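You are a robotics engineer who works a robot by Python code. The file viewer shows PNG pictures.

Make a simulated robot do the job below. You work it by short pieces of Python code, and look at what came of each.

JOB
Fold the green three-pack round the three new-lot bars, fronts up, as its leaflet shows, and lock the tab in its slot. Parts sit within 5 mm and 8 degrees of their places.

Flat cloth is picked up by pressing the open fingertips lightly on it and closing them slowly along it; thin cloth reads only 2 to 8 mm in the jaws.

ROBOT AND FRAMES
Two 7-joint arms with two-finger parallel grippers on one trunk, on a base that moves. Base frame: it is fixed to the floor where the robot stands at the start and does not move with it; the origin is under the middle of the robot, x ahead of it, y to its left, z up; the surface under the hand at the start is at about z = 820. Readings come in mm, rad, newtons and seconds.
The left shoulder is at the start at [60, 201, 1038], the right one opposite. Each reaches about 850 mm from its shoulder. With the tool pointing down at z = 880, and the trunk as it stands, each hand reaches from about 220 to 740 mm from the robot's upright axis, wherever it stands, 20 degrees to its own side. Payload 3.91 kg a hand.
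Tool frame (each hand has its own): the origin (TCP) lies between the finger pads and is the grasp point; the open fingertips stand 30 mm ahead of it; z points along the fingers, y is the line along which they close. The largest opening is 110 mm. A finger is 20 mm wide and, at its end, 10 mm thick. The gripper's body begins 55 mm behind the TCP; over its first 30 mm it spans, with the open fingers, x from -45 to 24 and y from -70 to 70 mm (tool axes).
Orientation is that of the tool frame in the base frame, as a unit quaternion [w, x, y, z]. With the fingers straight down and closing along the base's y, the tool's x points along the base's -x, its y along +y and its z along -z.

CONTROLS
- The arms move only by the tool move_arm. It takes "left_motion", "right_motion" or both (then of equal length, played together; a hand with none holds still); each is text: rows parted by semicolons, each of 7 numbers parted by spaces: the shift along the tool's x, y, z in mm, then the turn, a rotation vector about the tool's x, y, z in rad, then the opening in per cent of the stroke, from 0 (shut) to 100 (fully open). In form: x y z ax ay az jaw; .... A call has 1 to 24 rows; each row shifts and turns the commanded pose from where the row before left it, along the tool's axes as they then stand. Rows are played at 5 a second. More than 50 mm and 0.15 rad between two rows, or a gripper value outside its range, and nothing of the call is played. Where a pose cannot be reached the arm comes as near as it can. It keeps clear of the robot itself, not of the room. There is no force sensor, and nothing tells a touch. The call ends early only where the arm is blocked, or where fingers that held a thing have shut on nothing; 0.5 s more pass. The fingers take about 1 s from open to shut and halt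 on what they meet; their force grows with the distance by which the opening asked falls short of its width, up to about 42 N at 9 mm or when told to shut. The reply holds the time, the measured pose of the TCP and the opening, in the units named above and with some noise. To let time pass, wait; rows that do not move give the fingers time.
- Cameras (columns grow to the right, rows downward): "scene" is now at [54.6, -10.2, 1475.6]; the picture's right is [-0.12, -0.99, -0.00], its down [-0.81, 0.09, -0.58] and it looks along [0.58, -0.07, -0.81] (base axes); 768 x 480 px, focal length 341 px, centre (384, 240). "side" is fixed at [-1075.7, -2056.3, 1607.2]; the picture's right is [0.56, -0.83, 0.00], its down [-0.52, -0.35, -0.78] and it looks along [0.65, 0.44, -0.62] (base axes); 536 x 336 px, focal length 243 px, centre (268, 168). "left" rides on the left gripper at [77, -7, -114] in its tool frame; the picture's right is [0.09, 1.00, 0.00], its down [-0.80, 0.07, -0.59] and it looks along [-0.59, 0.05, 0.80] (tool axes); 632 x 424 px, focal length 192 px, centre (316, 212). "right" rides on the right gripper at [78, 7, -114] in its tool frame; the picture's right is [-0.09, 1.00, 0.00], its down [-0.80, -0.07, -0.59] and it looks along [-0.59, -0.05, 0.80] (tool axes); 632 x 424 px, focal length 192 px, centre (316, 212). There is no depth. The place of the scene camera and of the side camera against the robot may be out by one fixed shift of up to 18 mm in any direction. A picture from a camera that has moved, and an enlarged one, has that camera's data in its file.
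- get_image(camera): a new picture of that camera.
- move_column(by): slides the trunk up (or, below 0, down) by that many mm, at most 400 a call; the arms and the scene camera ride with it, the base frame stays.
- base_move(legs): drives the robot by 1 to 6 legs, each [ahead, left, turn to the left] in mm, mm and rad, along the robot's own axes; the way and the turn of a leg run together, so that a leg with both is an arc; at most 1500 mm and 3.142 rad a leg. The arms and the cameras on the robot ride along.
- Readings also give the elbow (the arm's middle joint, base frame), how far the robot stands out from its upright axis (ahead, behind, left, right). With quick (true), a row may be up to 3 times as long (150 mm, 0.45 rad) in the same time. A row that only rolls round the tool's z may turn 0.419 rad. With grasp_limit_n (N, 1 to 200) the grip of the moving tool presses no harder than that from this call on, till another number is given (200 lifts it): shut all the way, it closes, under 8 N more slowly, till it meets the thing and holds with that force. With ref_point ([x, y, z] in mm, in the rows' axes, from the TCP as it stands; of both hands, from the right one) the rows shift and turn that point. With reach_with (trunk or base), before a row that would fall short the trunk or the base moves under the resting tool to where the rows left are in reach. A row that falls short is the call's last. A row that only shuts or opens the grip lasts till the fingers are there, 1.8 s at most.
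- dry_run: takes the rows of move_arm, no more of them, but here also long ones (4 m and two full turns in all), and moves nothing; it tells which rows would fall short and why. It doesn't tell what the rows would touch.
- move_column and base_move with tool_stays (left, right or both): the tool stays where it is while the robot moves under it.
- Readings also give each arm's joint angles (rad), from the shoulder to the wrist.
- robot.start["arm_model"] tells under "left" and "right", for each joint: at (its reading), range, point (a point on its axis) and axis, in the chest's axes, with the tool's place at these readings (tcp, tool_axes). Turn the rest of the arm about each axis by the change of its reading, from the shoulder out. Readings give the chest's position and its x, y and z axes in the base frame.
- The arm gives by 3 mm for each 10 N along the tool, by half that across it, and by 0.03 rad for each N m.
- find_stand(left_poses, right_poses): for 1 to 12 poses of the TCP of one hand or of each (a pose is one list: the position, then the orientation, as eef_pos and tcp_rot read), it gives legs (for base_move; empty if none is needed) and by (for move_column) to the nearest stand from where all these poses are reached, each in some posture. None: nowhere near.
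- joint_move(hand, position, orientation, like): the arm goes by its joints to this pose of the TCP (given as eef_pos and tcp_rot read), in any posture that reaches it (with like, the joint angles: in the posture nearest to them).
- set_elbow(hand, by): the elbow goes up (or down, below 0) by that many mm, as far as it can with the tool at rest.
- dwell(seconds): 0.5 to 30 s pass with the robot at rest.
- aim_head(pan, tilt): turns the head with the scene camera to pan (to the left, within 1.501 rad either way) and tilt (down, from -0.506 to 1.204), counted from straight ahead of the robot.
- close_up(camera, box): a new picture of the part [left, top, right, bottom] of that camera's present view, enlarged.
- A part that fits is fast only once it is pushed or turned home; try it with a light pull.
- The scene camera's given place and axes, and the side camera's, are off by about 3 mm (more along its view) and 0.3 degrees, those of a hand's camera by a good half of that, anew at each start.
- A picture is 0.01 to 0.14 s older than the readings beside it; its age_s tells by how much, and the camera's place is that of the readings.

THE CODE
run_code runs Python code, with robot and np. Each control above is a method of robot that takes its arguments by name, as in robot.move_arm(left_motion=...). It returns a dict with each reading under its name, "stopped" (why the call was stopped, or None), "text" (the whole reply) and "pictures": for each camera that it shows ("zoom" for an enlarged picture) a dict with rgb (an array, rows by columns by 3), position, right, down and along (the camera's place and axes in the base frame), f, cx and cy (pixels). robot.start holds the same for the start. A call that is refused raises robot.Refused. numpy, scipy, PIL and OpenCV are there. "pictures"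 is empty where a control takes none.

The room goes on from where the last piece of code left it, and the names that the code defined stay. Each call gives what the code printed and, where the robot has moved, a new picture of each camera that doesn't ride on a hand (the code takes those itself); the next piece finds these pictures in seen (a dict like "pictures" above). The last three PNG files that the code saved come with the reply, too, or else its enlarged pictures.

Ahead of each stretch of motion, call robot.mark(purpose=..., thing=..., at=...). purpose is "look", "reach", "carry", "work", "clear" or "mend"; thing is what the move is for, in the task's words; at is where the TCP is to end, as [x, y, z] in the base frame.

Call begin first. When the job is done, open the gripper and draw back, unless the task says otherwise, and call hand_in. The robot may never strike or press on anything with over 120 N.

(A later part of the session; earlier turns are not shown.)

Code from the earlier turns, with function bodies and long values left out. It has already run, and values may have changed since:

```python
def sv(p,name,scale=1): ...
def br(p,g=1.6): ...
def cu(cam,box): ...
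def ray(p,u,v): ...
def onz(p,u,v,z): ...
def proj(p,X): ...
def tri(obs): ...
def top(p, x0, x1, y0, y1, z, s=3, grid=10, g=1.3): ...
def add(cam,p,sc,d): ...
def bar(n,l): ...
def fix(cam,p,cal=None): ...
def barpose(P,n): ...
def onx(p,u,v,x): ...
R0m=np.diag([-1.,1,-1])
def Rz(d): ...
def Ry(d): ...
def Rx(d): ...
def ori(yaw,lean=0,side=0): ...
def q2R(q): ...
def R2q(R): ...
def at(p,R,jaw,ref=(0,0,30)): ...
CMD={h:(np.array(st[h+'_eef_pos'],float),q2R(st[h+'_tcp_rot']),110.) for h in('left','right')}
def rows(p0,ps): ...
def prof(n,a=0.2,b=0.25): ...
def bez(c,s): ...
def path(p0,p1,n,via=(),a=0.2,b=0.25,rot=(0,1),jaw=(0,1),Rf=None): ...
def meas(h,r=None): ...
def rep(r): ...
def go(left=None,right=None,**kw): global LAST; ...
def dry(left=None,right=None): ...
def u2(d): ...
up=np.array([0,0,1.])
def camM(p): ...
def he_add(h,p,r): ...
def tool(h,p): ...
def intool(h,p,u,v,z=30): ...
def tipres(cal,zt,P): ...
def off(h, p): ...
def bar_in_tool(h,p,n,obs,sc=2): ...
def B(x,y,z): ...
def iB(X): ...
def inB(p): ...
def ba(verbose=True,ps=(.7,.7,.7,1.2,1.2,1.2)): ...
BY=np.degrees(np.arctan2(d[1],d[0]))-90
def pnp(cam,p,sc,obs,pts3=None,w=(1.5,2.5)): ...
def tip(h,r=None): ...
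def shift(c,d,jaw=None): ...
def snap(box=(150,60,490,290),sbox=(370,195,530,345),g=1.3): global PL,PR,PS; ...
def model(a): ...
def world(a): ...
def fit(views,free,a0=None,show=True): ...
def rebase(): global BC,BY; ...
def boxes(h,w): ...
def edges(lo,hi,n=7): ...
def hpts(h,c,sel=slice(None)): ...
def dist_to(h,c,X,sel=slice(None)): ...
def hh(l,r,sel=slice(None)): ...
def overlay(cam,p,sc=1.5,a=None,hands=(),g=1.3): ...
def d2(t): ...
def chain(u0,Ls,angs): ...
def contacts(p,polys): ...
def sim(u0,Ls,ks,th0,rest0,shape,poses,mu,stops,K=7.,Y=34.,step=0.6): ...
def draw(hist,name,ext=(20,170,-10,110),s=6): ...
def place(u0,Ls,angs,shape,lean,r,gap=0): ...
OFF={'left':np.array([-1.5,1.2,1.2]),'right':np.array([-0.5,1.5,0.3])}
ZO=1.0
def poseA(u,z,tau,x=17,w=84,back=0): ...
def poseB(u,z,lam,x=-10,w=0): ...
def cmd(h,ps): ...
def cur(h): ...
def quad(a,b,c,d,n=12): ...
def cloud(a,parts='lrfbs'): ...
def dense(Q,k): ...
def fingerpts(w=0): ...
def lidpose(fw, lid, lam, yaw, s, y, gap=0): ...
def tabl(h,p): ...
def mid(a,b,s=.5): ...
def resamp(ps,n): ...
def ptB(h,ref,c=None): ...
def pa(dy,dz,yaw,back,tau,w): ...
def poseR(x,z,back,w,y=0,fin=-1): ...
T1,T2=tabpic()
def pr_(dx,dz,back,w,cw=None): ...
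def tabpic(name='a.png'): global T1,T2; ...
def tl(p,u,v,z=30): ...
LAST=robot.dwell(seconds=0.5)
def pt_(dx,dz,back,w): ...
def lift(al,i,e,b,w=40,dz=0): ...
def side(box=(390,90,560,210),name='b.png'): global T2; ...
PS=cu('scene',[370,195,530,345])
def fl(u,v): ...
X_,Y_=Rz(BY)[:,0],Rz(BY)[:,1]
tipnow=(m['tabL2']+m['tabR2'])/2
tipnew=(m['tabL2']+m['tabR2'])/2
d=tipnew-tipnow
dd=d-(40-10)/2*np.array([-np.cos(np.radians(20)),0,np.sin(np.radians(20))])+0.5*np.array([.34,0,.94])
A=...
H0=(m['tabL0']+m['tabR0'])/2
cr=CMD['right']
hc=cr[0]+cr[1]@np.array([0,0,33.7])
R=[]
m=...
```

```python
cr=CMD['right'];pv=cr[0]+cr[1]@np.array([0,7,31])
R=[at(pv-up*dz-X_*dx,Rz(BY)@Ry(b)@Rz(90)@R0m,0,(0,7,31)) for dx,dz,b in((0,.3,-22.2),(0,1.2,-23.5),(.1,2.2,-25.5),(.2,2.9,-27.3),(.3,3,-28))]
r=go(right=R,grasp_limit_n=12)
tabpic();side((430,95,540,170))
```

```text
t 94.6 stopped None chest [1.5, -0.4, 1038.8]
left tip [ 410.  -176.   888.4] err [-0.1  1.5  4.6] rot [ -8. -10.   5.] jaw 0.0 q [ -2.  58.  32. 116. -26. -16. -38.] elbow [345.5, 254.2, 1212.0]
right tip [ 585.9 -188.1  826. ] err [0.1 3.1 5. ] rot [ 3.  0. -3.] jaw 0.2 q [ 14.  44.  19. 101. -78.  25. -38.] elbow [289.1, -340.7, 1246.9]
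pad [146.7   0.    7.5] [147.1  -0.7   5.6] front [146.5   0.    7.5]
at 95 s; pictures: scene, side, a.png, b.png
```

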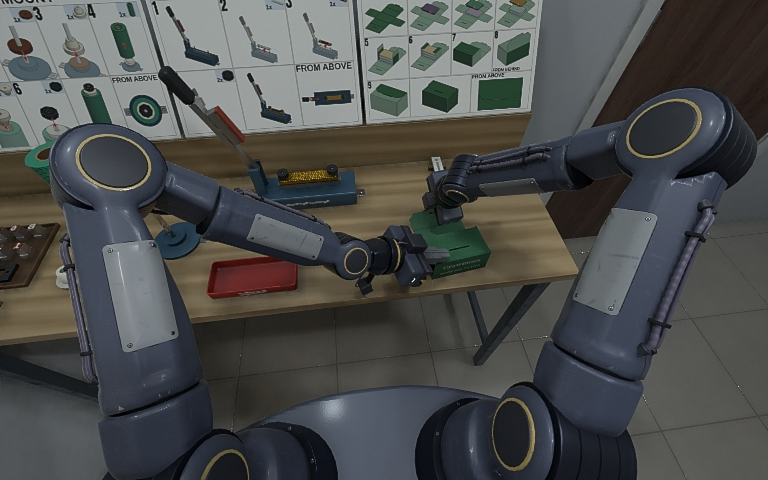

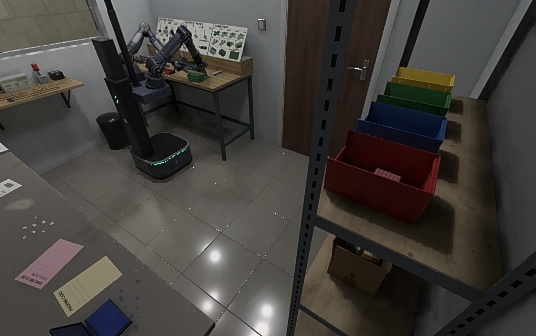

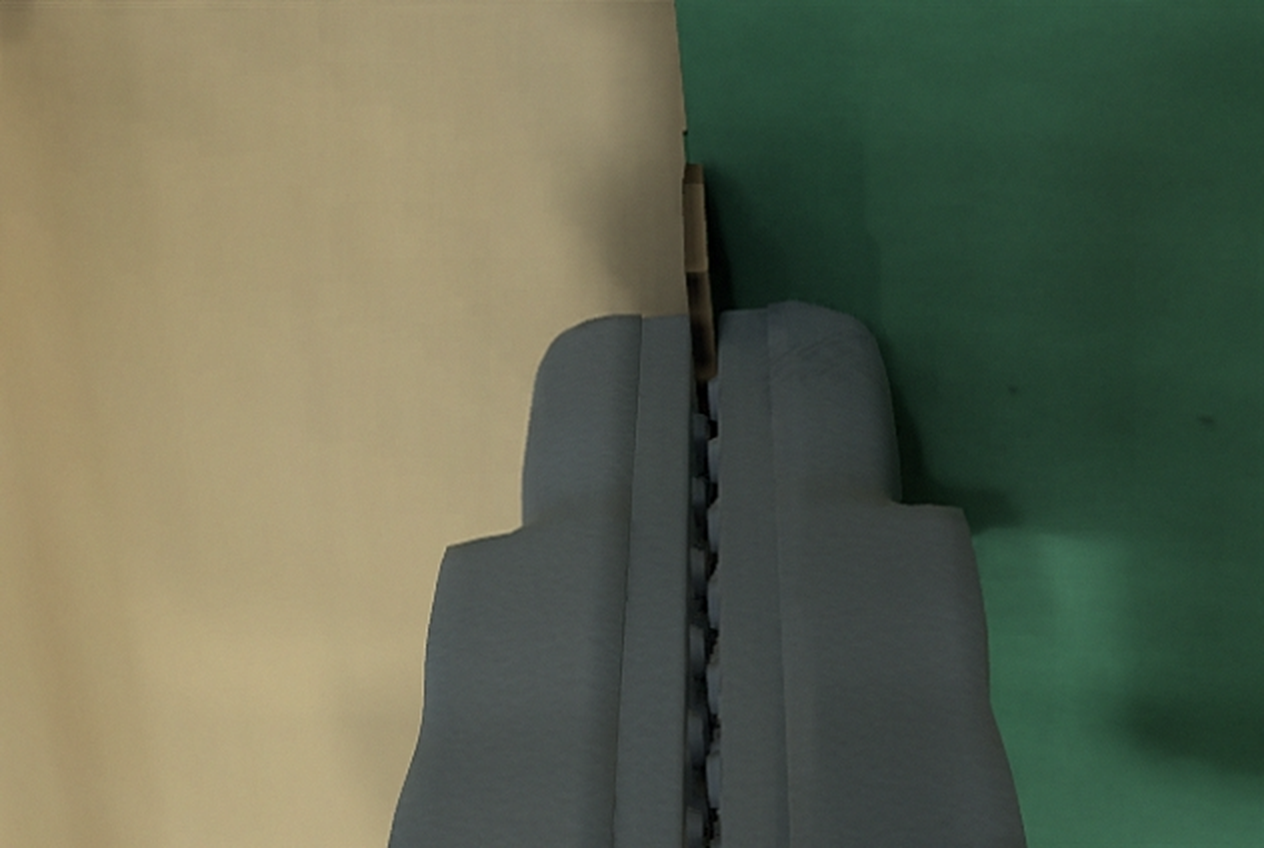

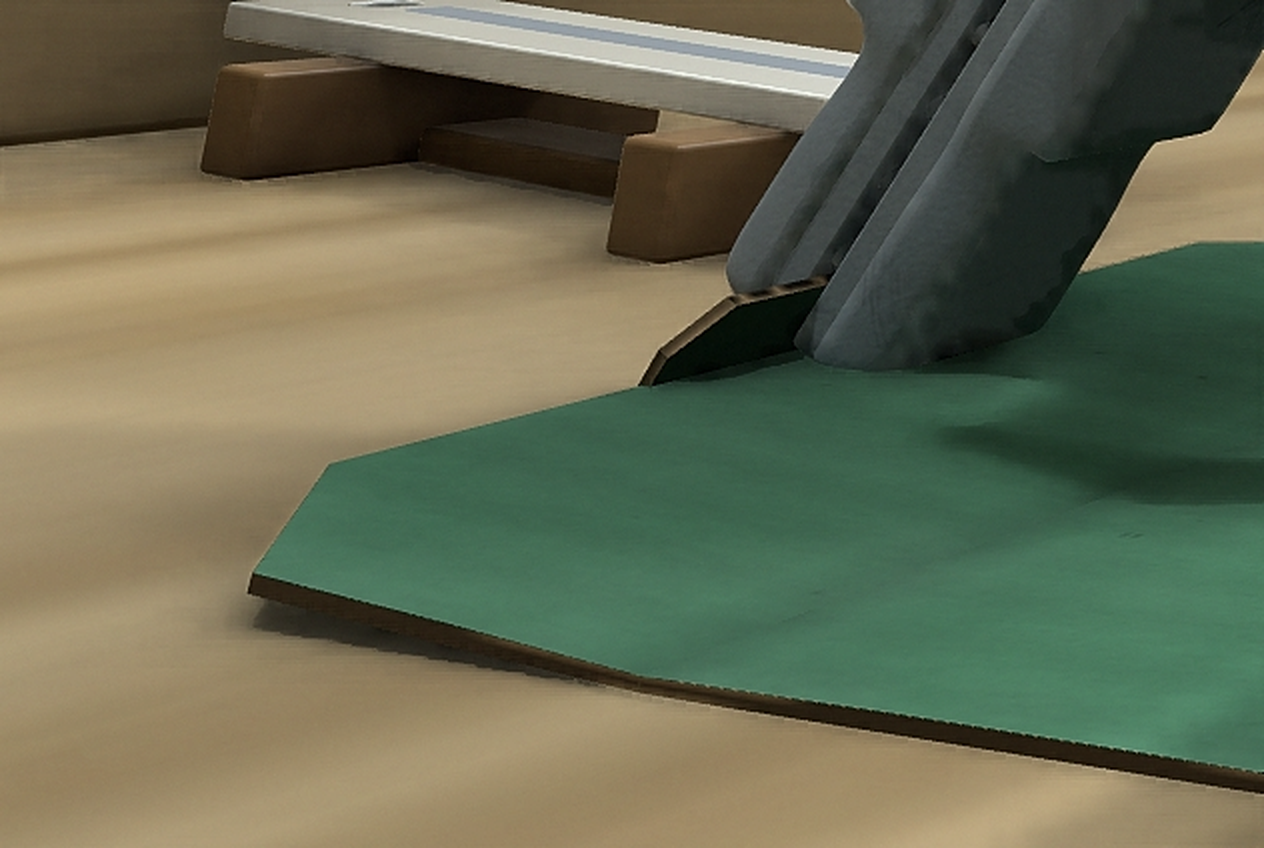

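```python
import inspect
print(A)
print(CMD)
snap()
```

```text
{'lw': np.float64(78.79894863403902), 'lf': np.float64(93.39245615779656), 'rw': np.float64(92.17125714202193), 'rf': np.float64(83.37412403991559), 'fw': np.float64(90.86359328686478), 'lid': np.float64(88.12750511406108), 'bw': np.float64(48.79280385143825), 'top': np.float64(16.36622965643145), 'tab': 3, 'x': 0, 'y': 0, 'yaw': 0, 'z': 0.3}
{'left': (array([ 403.33131464, -152.30344865,  898.45763216]), array([[-0.1259423 ,  0.96775728,  0.21813846],
       [ 0.48387864,  0.2518846 , -0.83810239],
       [-0.8660254 ,  0.        , -0.5       ]]), np.float64(0.0)), 'right': (array([ 571.86966868, -193.30518819,  847.5158769 ]), array([[ 1.49469377e-01, -8.73028873e-01,  4.64197686e-01],
       [-9.88766355e-01, -1.31973626e-01,  7.01716219e-02],
       [-1.04243628e-16, -4.69471563e-01, -8.82947593e-01]]), 0.0)}
left tipB [-25.5  38.2  69.9] [-26.7  37.5  69.6]
right tipB [146.6   0.    7.5] [147.   -0.7   5.6]
at 95 s; pictures: a.png, b.png, c.png
```

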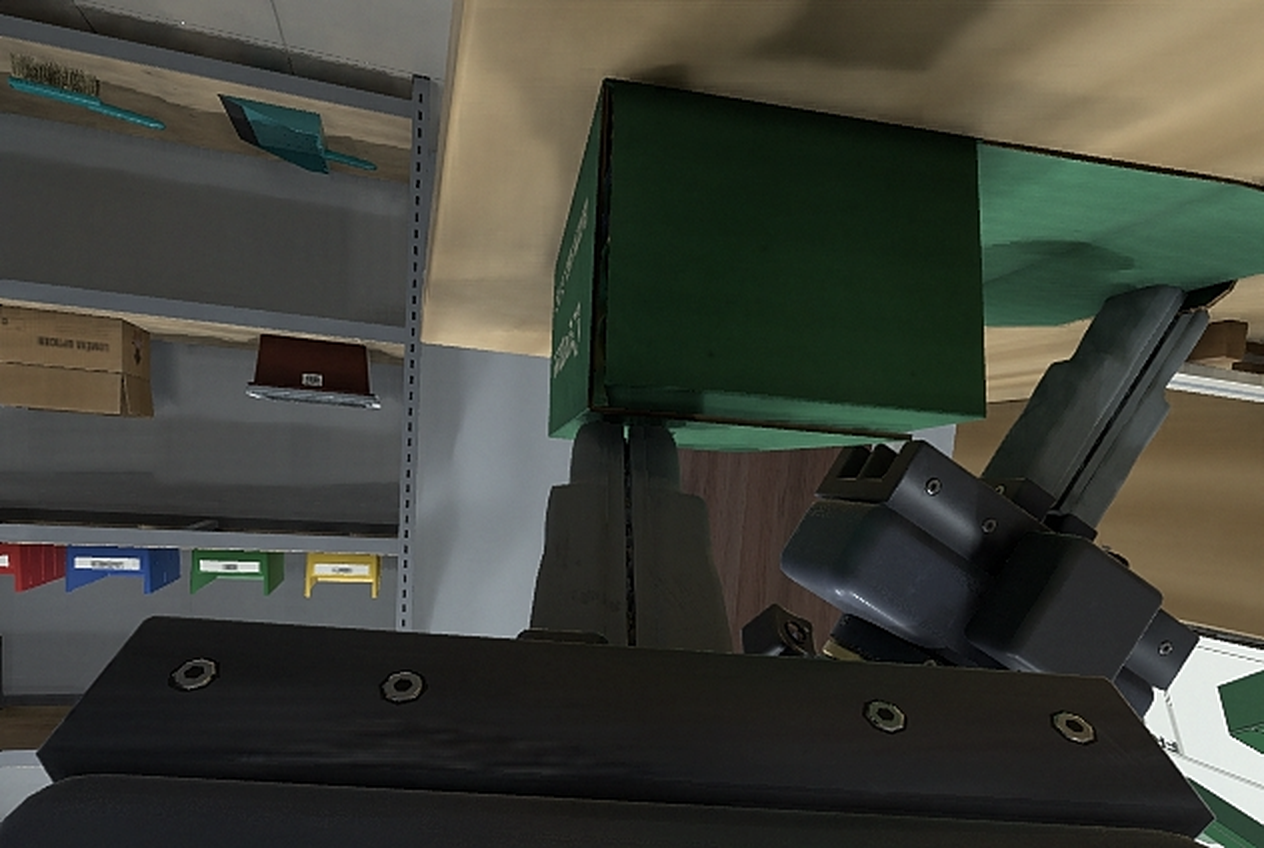

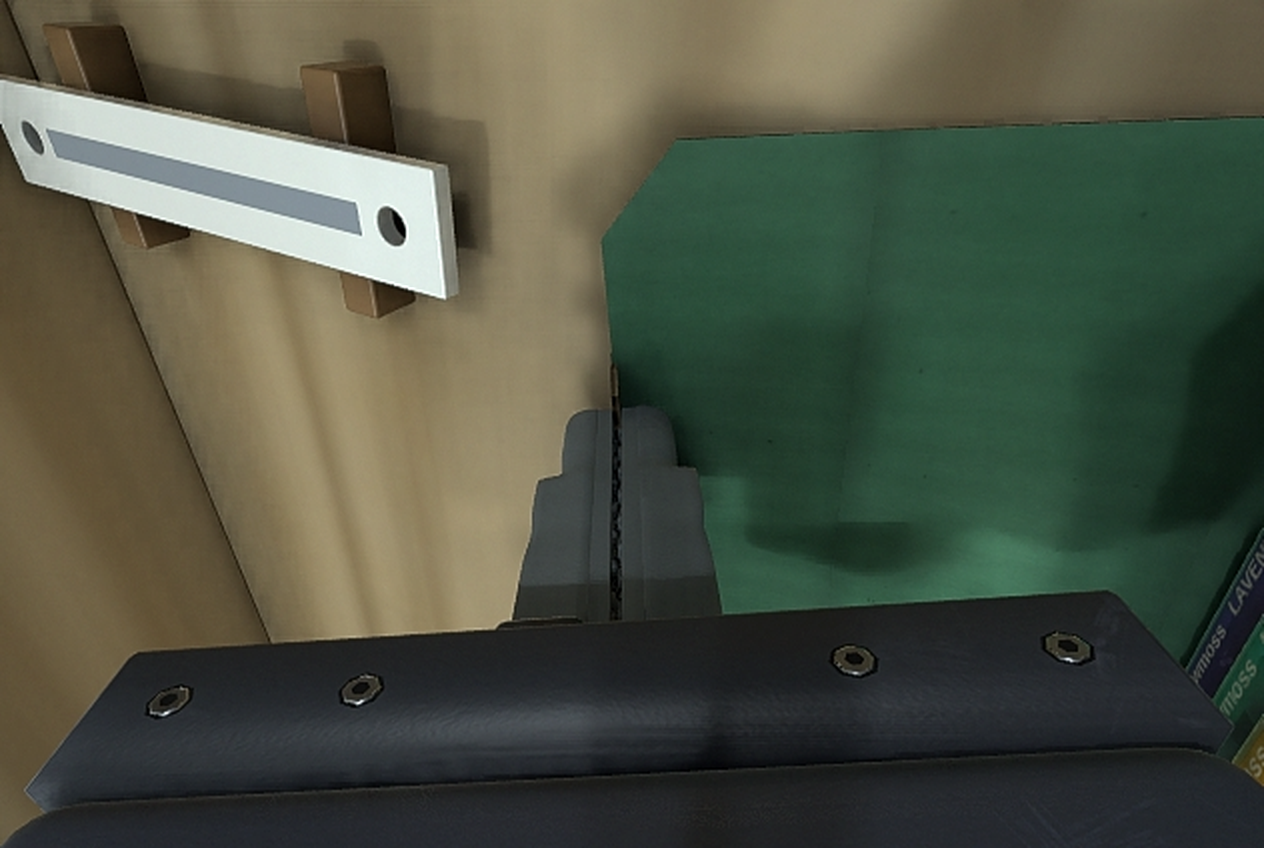

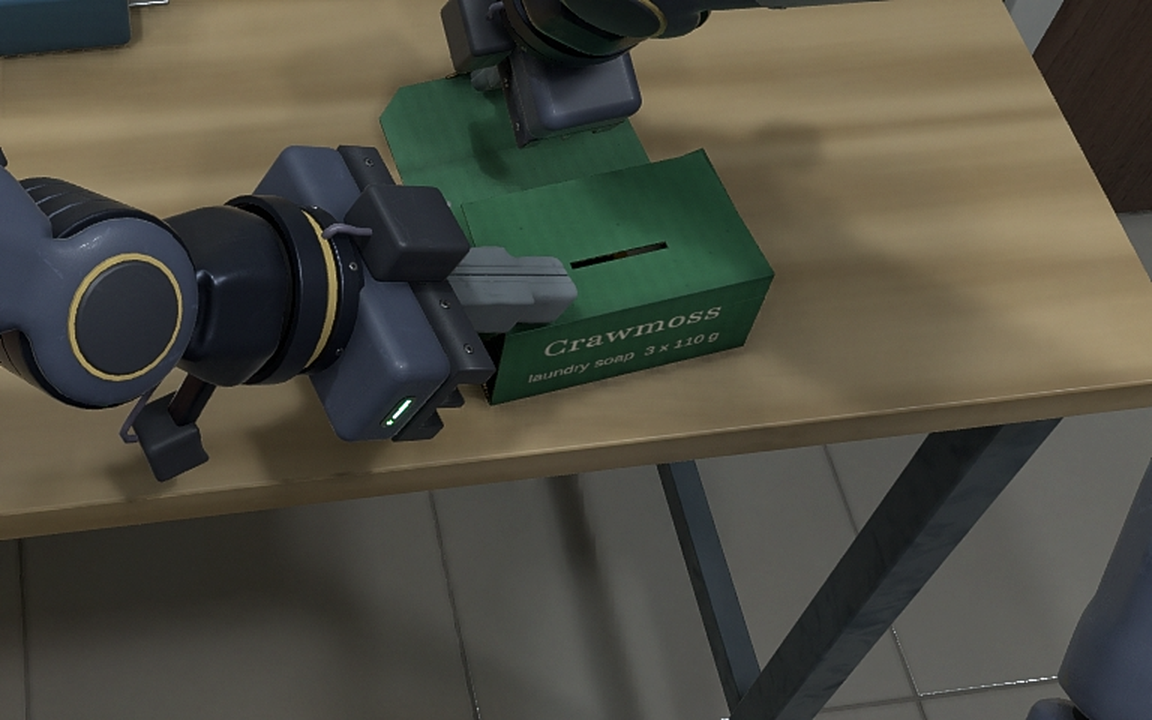

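```python
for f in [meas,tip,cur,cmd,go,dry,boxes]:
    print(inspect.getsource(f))
print(OFF)
c=CMD['right'];print('cmd pad',ptB('right',(0,0,30),c),'meas',ptB('right',(0,0,30)),LAST['right_opening'])
x0,y0,z0=ptB('right',(0,0,30),c)
bs=-28+48*prof(8,0.15,0.25)
ps=[]
for b in bs:
    w=np.interp(b,[-28,-24,-10,0,20],[0,4,6,14,40])
    z=np.interp(b,[-28,-20,-10,20],[z0-ZO,7,9,10])
    x=np.interp(b,[-28,-15,0,20],[x0,148,148.5,146])
    ps.append(poseR(x,z,b,w,y=y0))
    print(round(b,1),round(w,1),ptB('right',(0,w/2+10,30),ps[-1]).round(1))
dry(right=ps)
```

```text
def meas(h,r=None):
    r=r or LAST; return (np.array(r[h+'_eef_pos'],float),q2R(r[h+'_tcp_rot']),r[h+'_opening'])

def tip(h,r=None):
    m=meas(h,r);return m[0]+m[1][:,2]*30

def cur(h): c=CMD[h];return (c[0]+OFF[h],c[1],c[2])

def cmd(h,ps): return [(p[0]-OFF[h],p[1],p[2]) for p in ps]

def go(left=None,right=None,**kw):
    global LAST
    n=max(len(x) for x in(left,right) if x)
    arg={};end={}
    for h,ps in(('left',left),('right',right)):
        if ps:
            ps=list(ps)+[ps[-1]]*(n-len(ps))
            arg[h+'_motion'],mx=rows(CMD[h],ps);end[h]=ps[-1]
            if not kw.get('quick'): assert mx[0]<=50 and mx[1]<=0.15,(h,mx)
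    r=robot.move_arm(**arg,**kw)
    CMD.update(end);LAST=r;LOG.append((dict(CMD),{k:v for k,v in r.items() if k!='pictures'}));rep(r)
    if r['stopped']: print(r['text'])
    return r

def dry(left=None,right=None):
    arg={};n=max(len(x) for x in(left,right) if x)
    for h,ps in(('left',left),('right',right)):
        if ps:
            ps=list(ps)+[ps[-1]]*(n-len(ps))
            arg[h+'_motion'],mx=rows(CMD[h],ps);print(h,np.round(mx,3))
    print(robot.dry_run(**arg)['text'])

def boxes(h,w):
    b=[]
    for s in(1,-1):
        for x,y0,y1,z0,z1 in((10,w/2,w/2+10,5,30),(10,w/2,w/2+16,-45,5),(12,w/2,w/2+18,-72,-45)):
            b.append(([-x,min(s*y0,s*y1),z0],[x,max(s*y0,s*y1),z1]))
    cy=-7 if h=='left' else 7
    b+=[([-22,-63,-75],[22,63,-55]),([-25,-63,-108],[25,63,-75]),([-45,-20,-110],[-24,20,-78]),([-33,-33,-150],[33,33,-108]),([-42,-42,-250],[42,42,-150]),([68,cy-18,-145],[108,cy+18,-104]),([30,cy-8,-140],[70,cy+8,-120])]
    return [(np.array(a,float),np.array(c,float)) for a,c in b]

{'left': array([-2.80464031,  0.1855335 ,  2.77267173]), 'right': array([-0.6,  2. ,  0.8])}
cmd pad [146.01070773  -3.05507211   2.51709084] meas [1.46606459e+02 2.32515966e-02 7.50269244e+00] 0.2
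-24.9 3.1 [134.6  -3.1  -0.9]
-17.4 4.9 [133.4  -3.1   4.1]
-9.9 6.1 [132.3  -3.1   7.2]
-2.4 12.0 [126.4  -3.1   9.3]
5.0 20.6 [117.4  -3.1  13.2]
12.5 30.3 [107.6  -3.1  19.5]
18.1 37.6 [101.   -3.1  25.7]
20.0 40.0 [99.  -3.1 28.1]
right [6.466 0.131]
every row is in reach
at 95 s; pictures: scene, side
```

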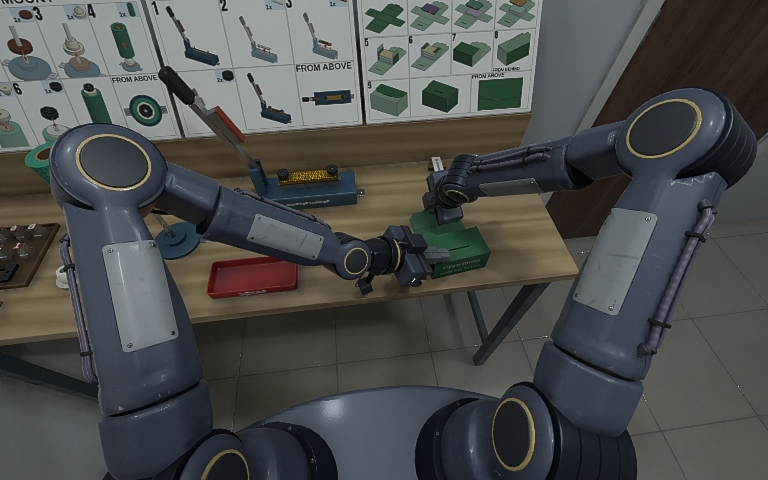

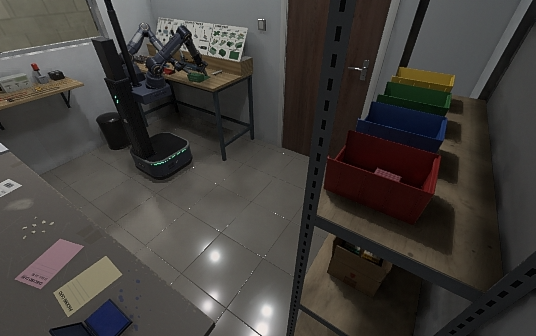

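```python
bs=-28+48*prof(9,0.15,0.3)
ws=np.interp(bs,[-28,-26,-10,0,15,20],[0,3.5,7,16,34,34])
wl=np.concatenate([[0,0],ws[:-2]]);wl[-2:]=[31,34];wl[-3]=max(wl[-3],24)
ps=[]
for b,w,w2 in zip(bs,ws,wl):
    z=np.interp(b,[-28,-25,-20,-10,20],[z0-ZO,5,7.5,9.5,9.5])
    x=np.interp(b,[-28,-15,0,20],[x0,147,148,146.5])
    p=poseR(x,z,b,w2,y=y0+1*(b+28)/48);ps.append((p[0],p[1],w))
    print(round(b,1),round(w,1),ptB('right',(0,-w/2,30),ps[-1]).round(1),ptB('right',(0,w/2+10,30),ps[-1]).round(1))
robot.mark(purpose='reach',thing="back wall of the green three-pack",at=[float(v) for v in ps[-1][0]])
r=go(right=ps,grasp_limit_n=200)
print(LAST['right_opening'])
T1=cu('right',[230,110,400,225]);sv(br(T1,1.5),'a.png',2)
side((400,90,560,200))
PS=cu('scene',(400,190,500,290));sv(br(PS,1.3),'c.png',1.5)
```

```text
-25.5 3.6 [147.8  -3.    6.2] [135.5  -3.    0.4]
-18.7 5.1 [149.1  -2.9   9.6] [134.8  -2.9   4.8]
-11.8 6.6 [148.7  -2.7  10.4] [132.4  -2.7   7. ]
-5.0 11.5 [150.8  -2.6  10.8] [129.4  -2.6   8.9]
1.8 18.2 [153.6  -2.4  10.3] [125.5  -2.4  11.2]
8.6 26.4 [154.7  -2.3   9.4] [118.8  -2.3  14.8]
14.9 33.9 [151.7  -2.2   9.2] [109.2  -2.2  20.6]
18.7 34.0 [148.   -2.1  10. ] [106.3  -2.1  24.2]
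20.0 34.0 [146.5  -2.1  10.5] [105.2  -2.1  25.5]
t 96.7 stopped None chest [2.3, -0.2, 1038.4]
left tip [ 410.1 -176.   888.4] err [-0.   1.5  4.6] rot [ -8. -10.   5.] jaw 0.0 q [ -2.  58.  32. 116. -25. -16. -38.] elbow [346.2, 259.2, 1211.8]
right tip [ 569.6 -189.9  836.5] err [-0.7  2.5  1.7] rot [5. 4. 4.] jaw 33.7 q [  8.  67.  27.  51. -43.  93. -78.] elbow [366.6, -286.5, 1145.1]
33.7
at 97 s; pictures: scene, side, a.png, b.png, c.png
```

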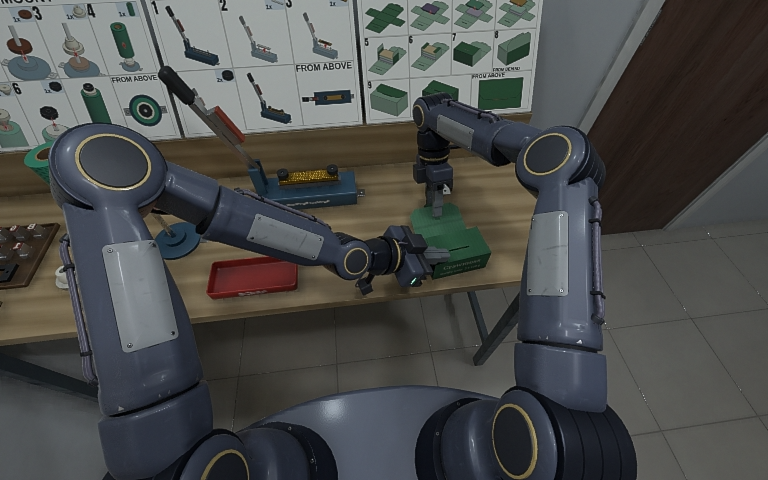

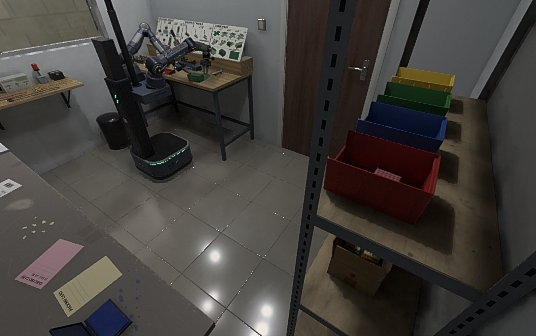

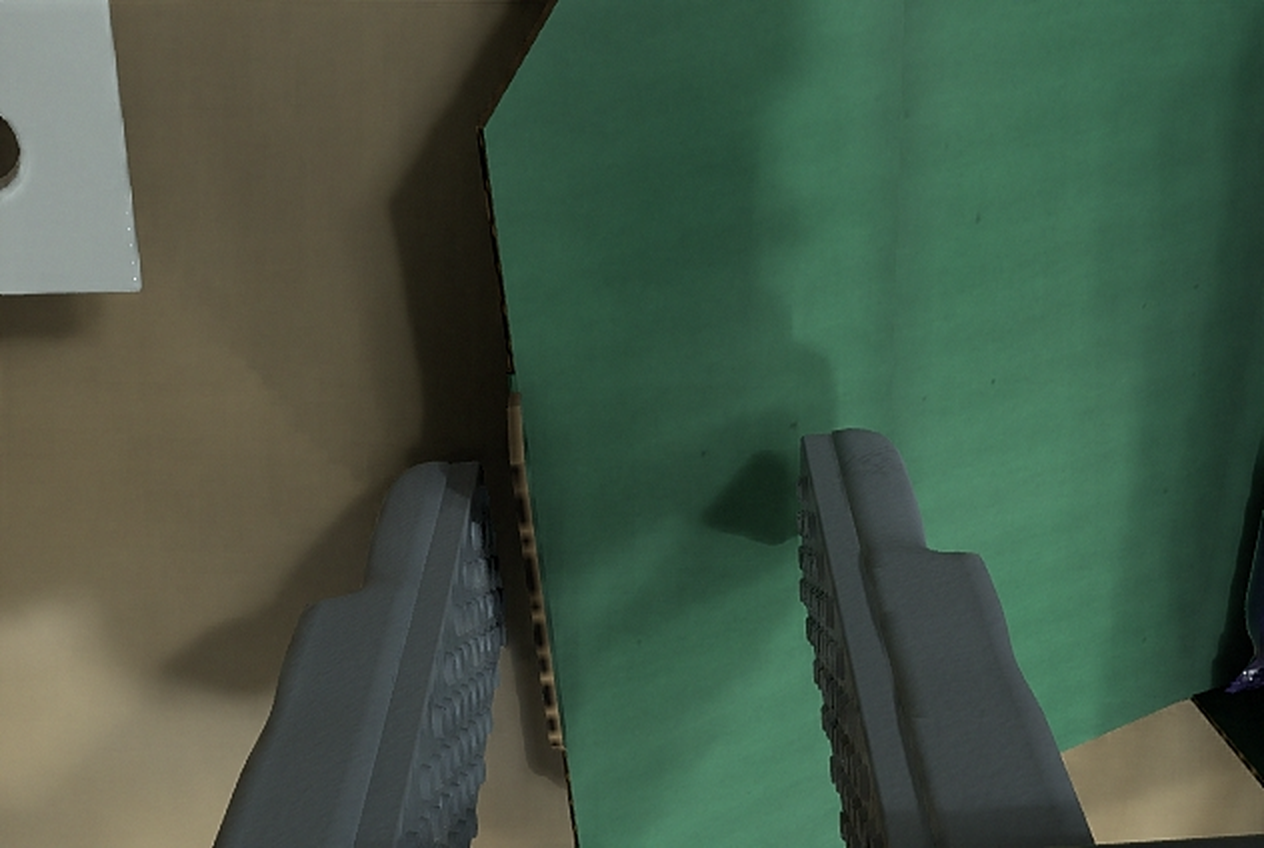

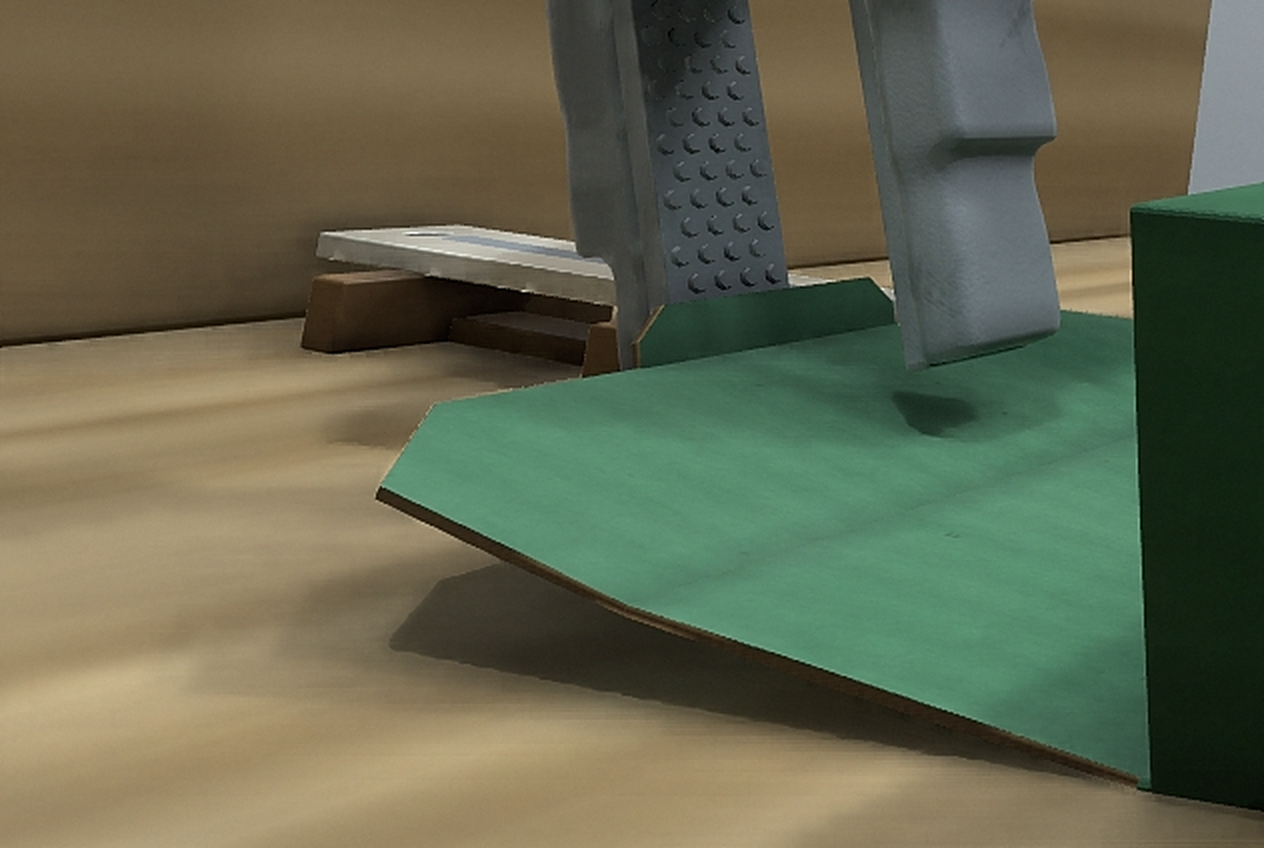

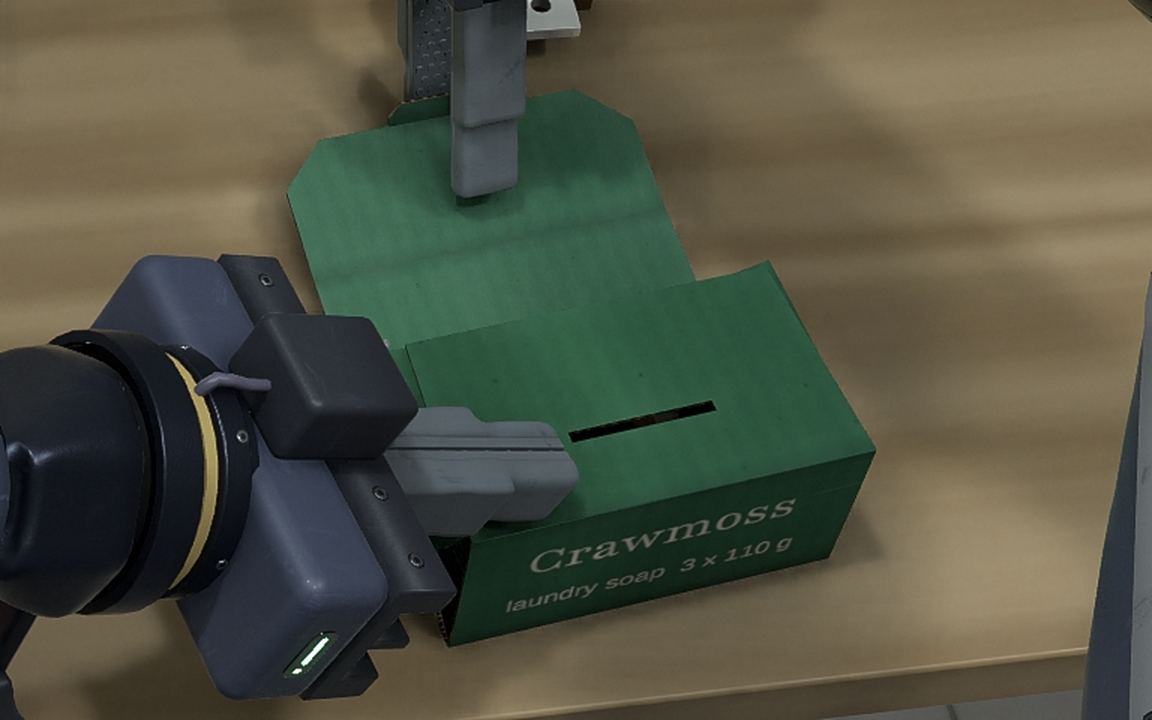

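```python
vR=('right',T1,2,dict(topR1=(482,128),tabR1=(514,395),tabR2=(517,462),tabL2=(557,745)))
vL=('left',T2,2,{k:fl(*v) for k,v in dict(topL0=(379,492),topL1=(432,407),bw1L=(627,608),tabL1=(637,343),tabL2=(662,305),tabR2=(866,278),tabR1=(890,296),bw0L=(1145,785)).items()})
vS=('scene',PS,1.5,dict(topL0=(287,194),topL1=(319,141),topR1=(574,90),topR0=(634,121),slotL=(571,437),slotR=(715,405),fw1R=(875,451),fw0R=(829,556),fw0L=(451,645),lid_L=(407,345),tabL2=(401,102)))
A.update(bw=10,top=5,tab=75)
a=fit([vR,vL,vS],['bw','top','tab','x','y','yaw','z','fw','lid'])
a1=fit([vR],['bw','top','tab'],a);a2=fit([vL],['bw','top','tab'],a)
print(iB(T1['position']),iB(T2['position']),{k:iB(world(a)[k]).round(1) for k in('tabL0','tabR0','tabL2','bw1L')})
T3=cu('right',[275,145,325,215]);sv(br(T3,1.7),'a.png',2);print(T3['rgb'].shape)
T4=cu('left',[462,145,502,172]);sv(br(T4,1.7)[::-1,::-1].copy(),'b.png',2)
```

```text
rms 1.02 bw=8.4(0.3) top=4.8(0.6) tab=54.1(1.6) x=-1.3(0.9) y=0.5(0.7) yaw=-0.2(0.1) z=1.2(0.8) fw=91.2(0.5) lid=88.2(0.8)
rms 1.31 bw=9.7(20.7) top=0.7(44.9) tab=56.2(23.8)
rms 1.1 bw=8.4(0.3) top=4.7(0.6) tab=55.9(2.6)
[174.24861887 -77.20875164 153.38964172] [-51.43732557 199.43207052  72.98964172] {'tabL0': array([143.1,  20.8,  21.8]), 'tabR0': array([143. , -20.6,  21.8]), 'tabL2': array([146.3,  16.8,  29.6]), 'bw1L': array([94.7, 62.1, 10.5])}
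(424, 632, 3)
at 97 s; pictures: a.png, b.png
```

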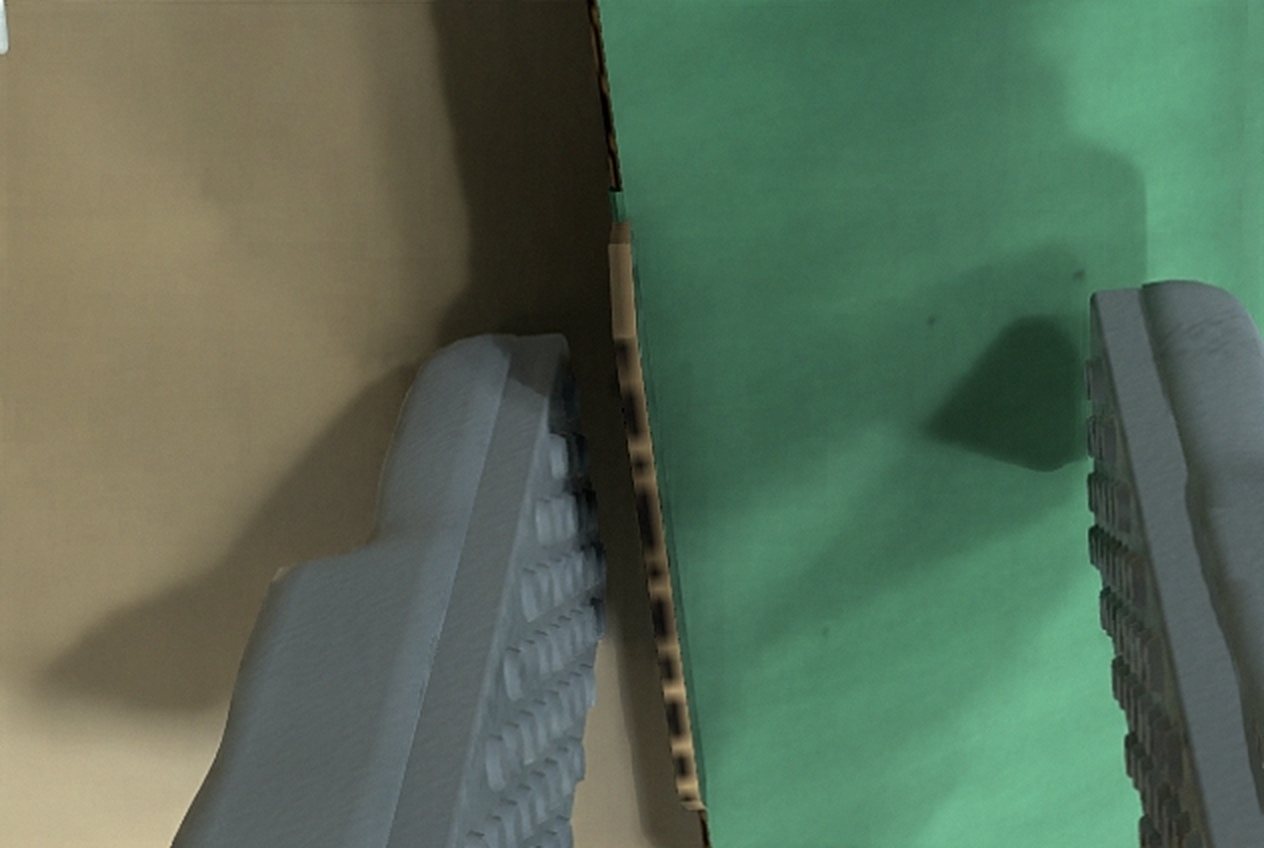

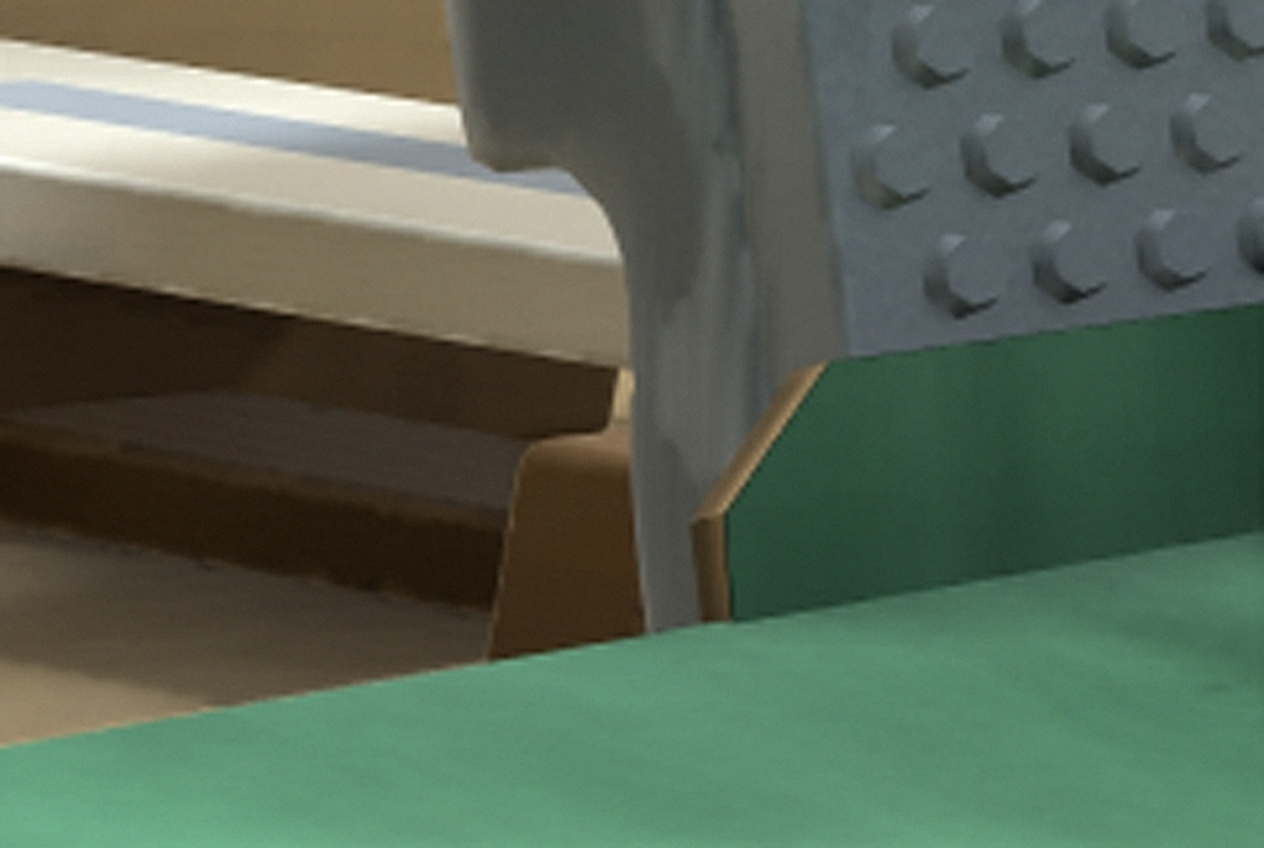

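```python
A.update(a);A.update(tab=57,x=-1.0,z=1.0,y=0.3,yaw=-0.1)
def dd(t): return np.array([np.cos(np.radians(t)),np.sin(np.radians(t))])
def padP(bw,top,e,back,a=None):
    a=a or A
    p1=np.array([38+a['x'],0.75+a['z']])+58.5*dd(bw);f=bw+top
    if f<90-back: return p1+49.8*dd(f)+0.8*dd(-back)-e*dd(90-back)
    return p1+(49.8-e)*dd(f)+0.8*dd(f-90)
ER=np.array([-0.3,2.5,1.2])
def pr(P,back,w=34,y=0.5): return poseR(P[0]-ER[0],P[1]-ER[2]-ZO,back,w,y=y-ER[1])
c0=ptB('right',(0,-17,30),CMD['right'])+ER
key=[c0[[0,2]]]+[padP(bw,np.interp(bw,[8.4,14,30,80,89],[4.8,18,24,25,30]),11.5,20) for bw in np.concatenate([[8.4,10,12],np.linspace(14,89,40)])]
key=np.array(key);L=np.concatenate([[0],np.cumsum(np.linalg.norm(np.diff(key,axis=0),axis=1))])
ss=prof(16,0.25,0.2)*(L[-1]-2)+2
PP=np.stack([np.interp(ss,L,key[:,0]),np.interp(ss,L,key[:,1])],1);print(PP.round(1))
ps=[pr(P,20) for P in PP]
print(min(hh(meas('left'),p) for p in ps),min(dist_to('right',p,cloud(A,'lrf')) for p in ps))
robot.mark(purpose='work',thing="back wall of the green three-pack",at=[float(v) for v in ps[-1][0]])
r=go(right=ps)
print(ptB('right',(0,-17,30)))
T1=cu('right',[170,70,470,270]);sv(br(T1,1.5),'a.png',2)
side((270,90,480,240))
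PS=cu('scene',(395,190,505,290));sv(br(PS,1.3),'c.png',1.5)
```

```text
[[142.6  11. ]
 [139.6  13.1]
 [137.1  21. ]
 [132.6  31.8]
 [126.4  43.6]
 [118.7  54.5]
 [109.8  64.4]
 [ 99.9  73.4]
 [ 89.1  81.1]
 [ 77.4  87.6]
 [ 65.   92.4]
 [ 52.   95.4]
 [ 38.7  96.5]
 [ 28.3  95.7]
 [ 22.2  94.6]
 [ 20.2  94.1]]
37.14880249446313 30.073882720402818
t 100.2 stopped None chest [2.0, -0.4, 1038.3]
left tip [ 410.  -176.3  888.4] err [-0.   1.3  4.6] rot [-10. -11.   1.] jaw 0.0 q [ -2.  58.  32. 116. -25. -16. -38.] elbow [346.2, 259.2, 1211.8]
right tip [ 445.7 -209.8  918.2] err [-0.1  1.5  1. ] rot [ 1. -4.  1.] jaw 33.8 q [ 17.  41.  32.  87. -37.  87. -69.] elbow [274.1, -347.0, 1256.4]
[20.67441833 -0.49908736 93.90828086]
at 100 s; pictures: scene, side, a.png, b.png, c.png
```

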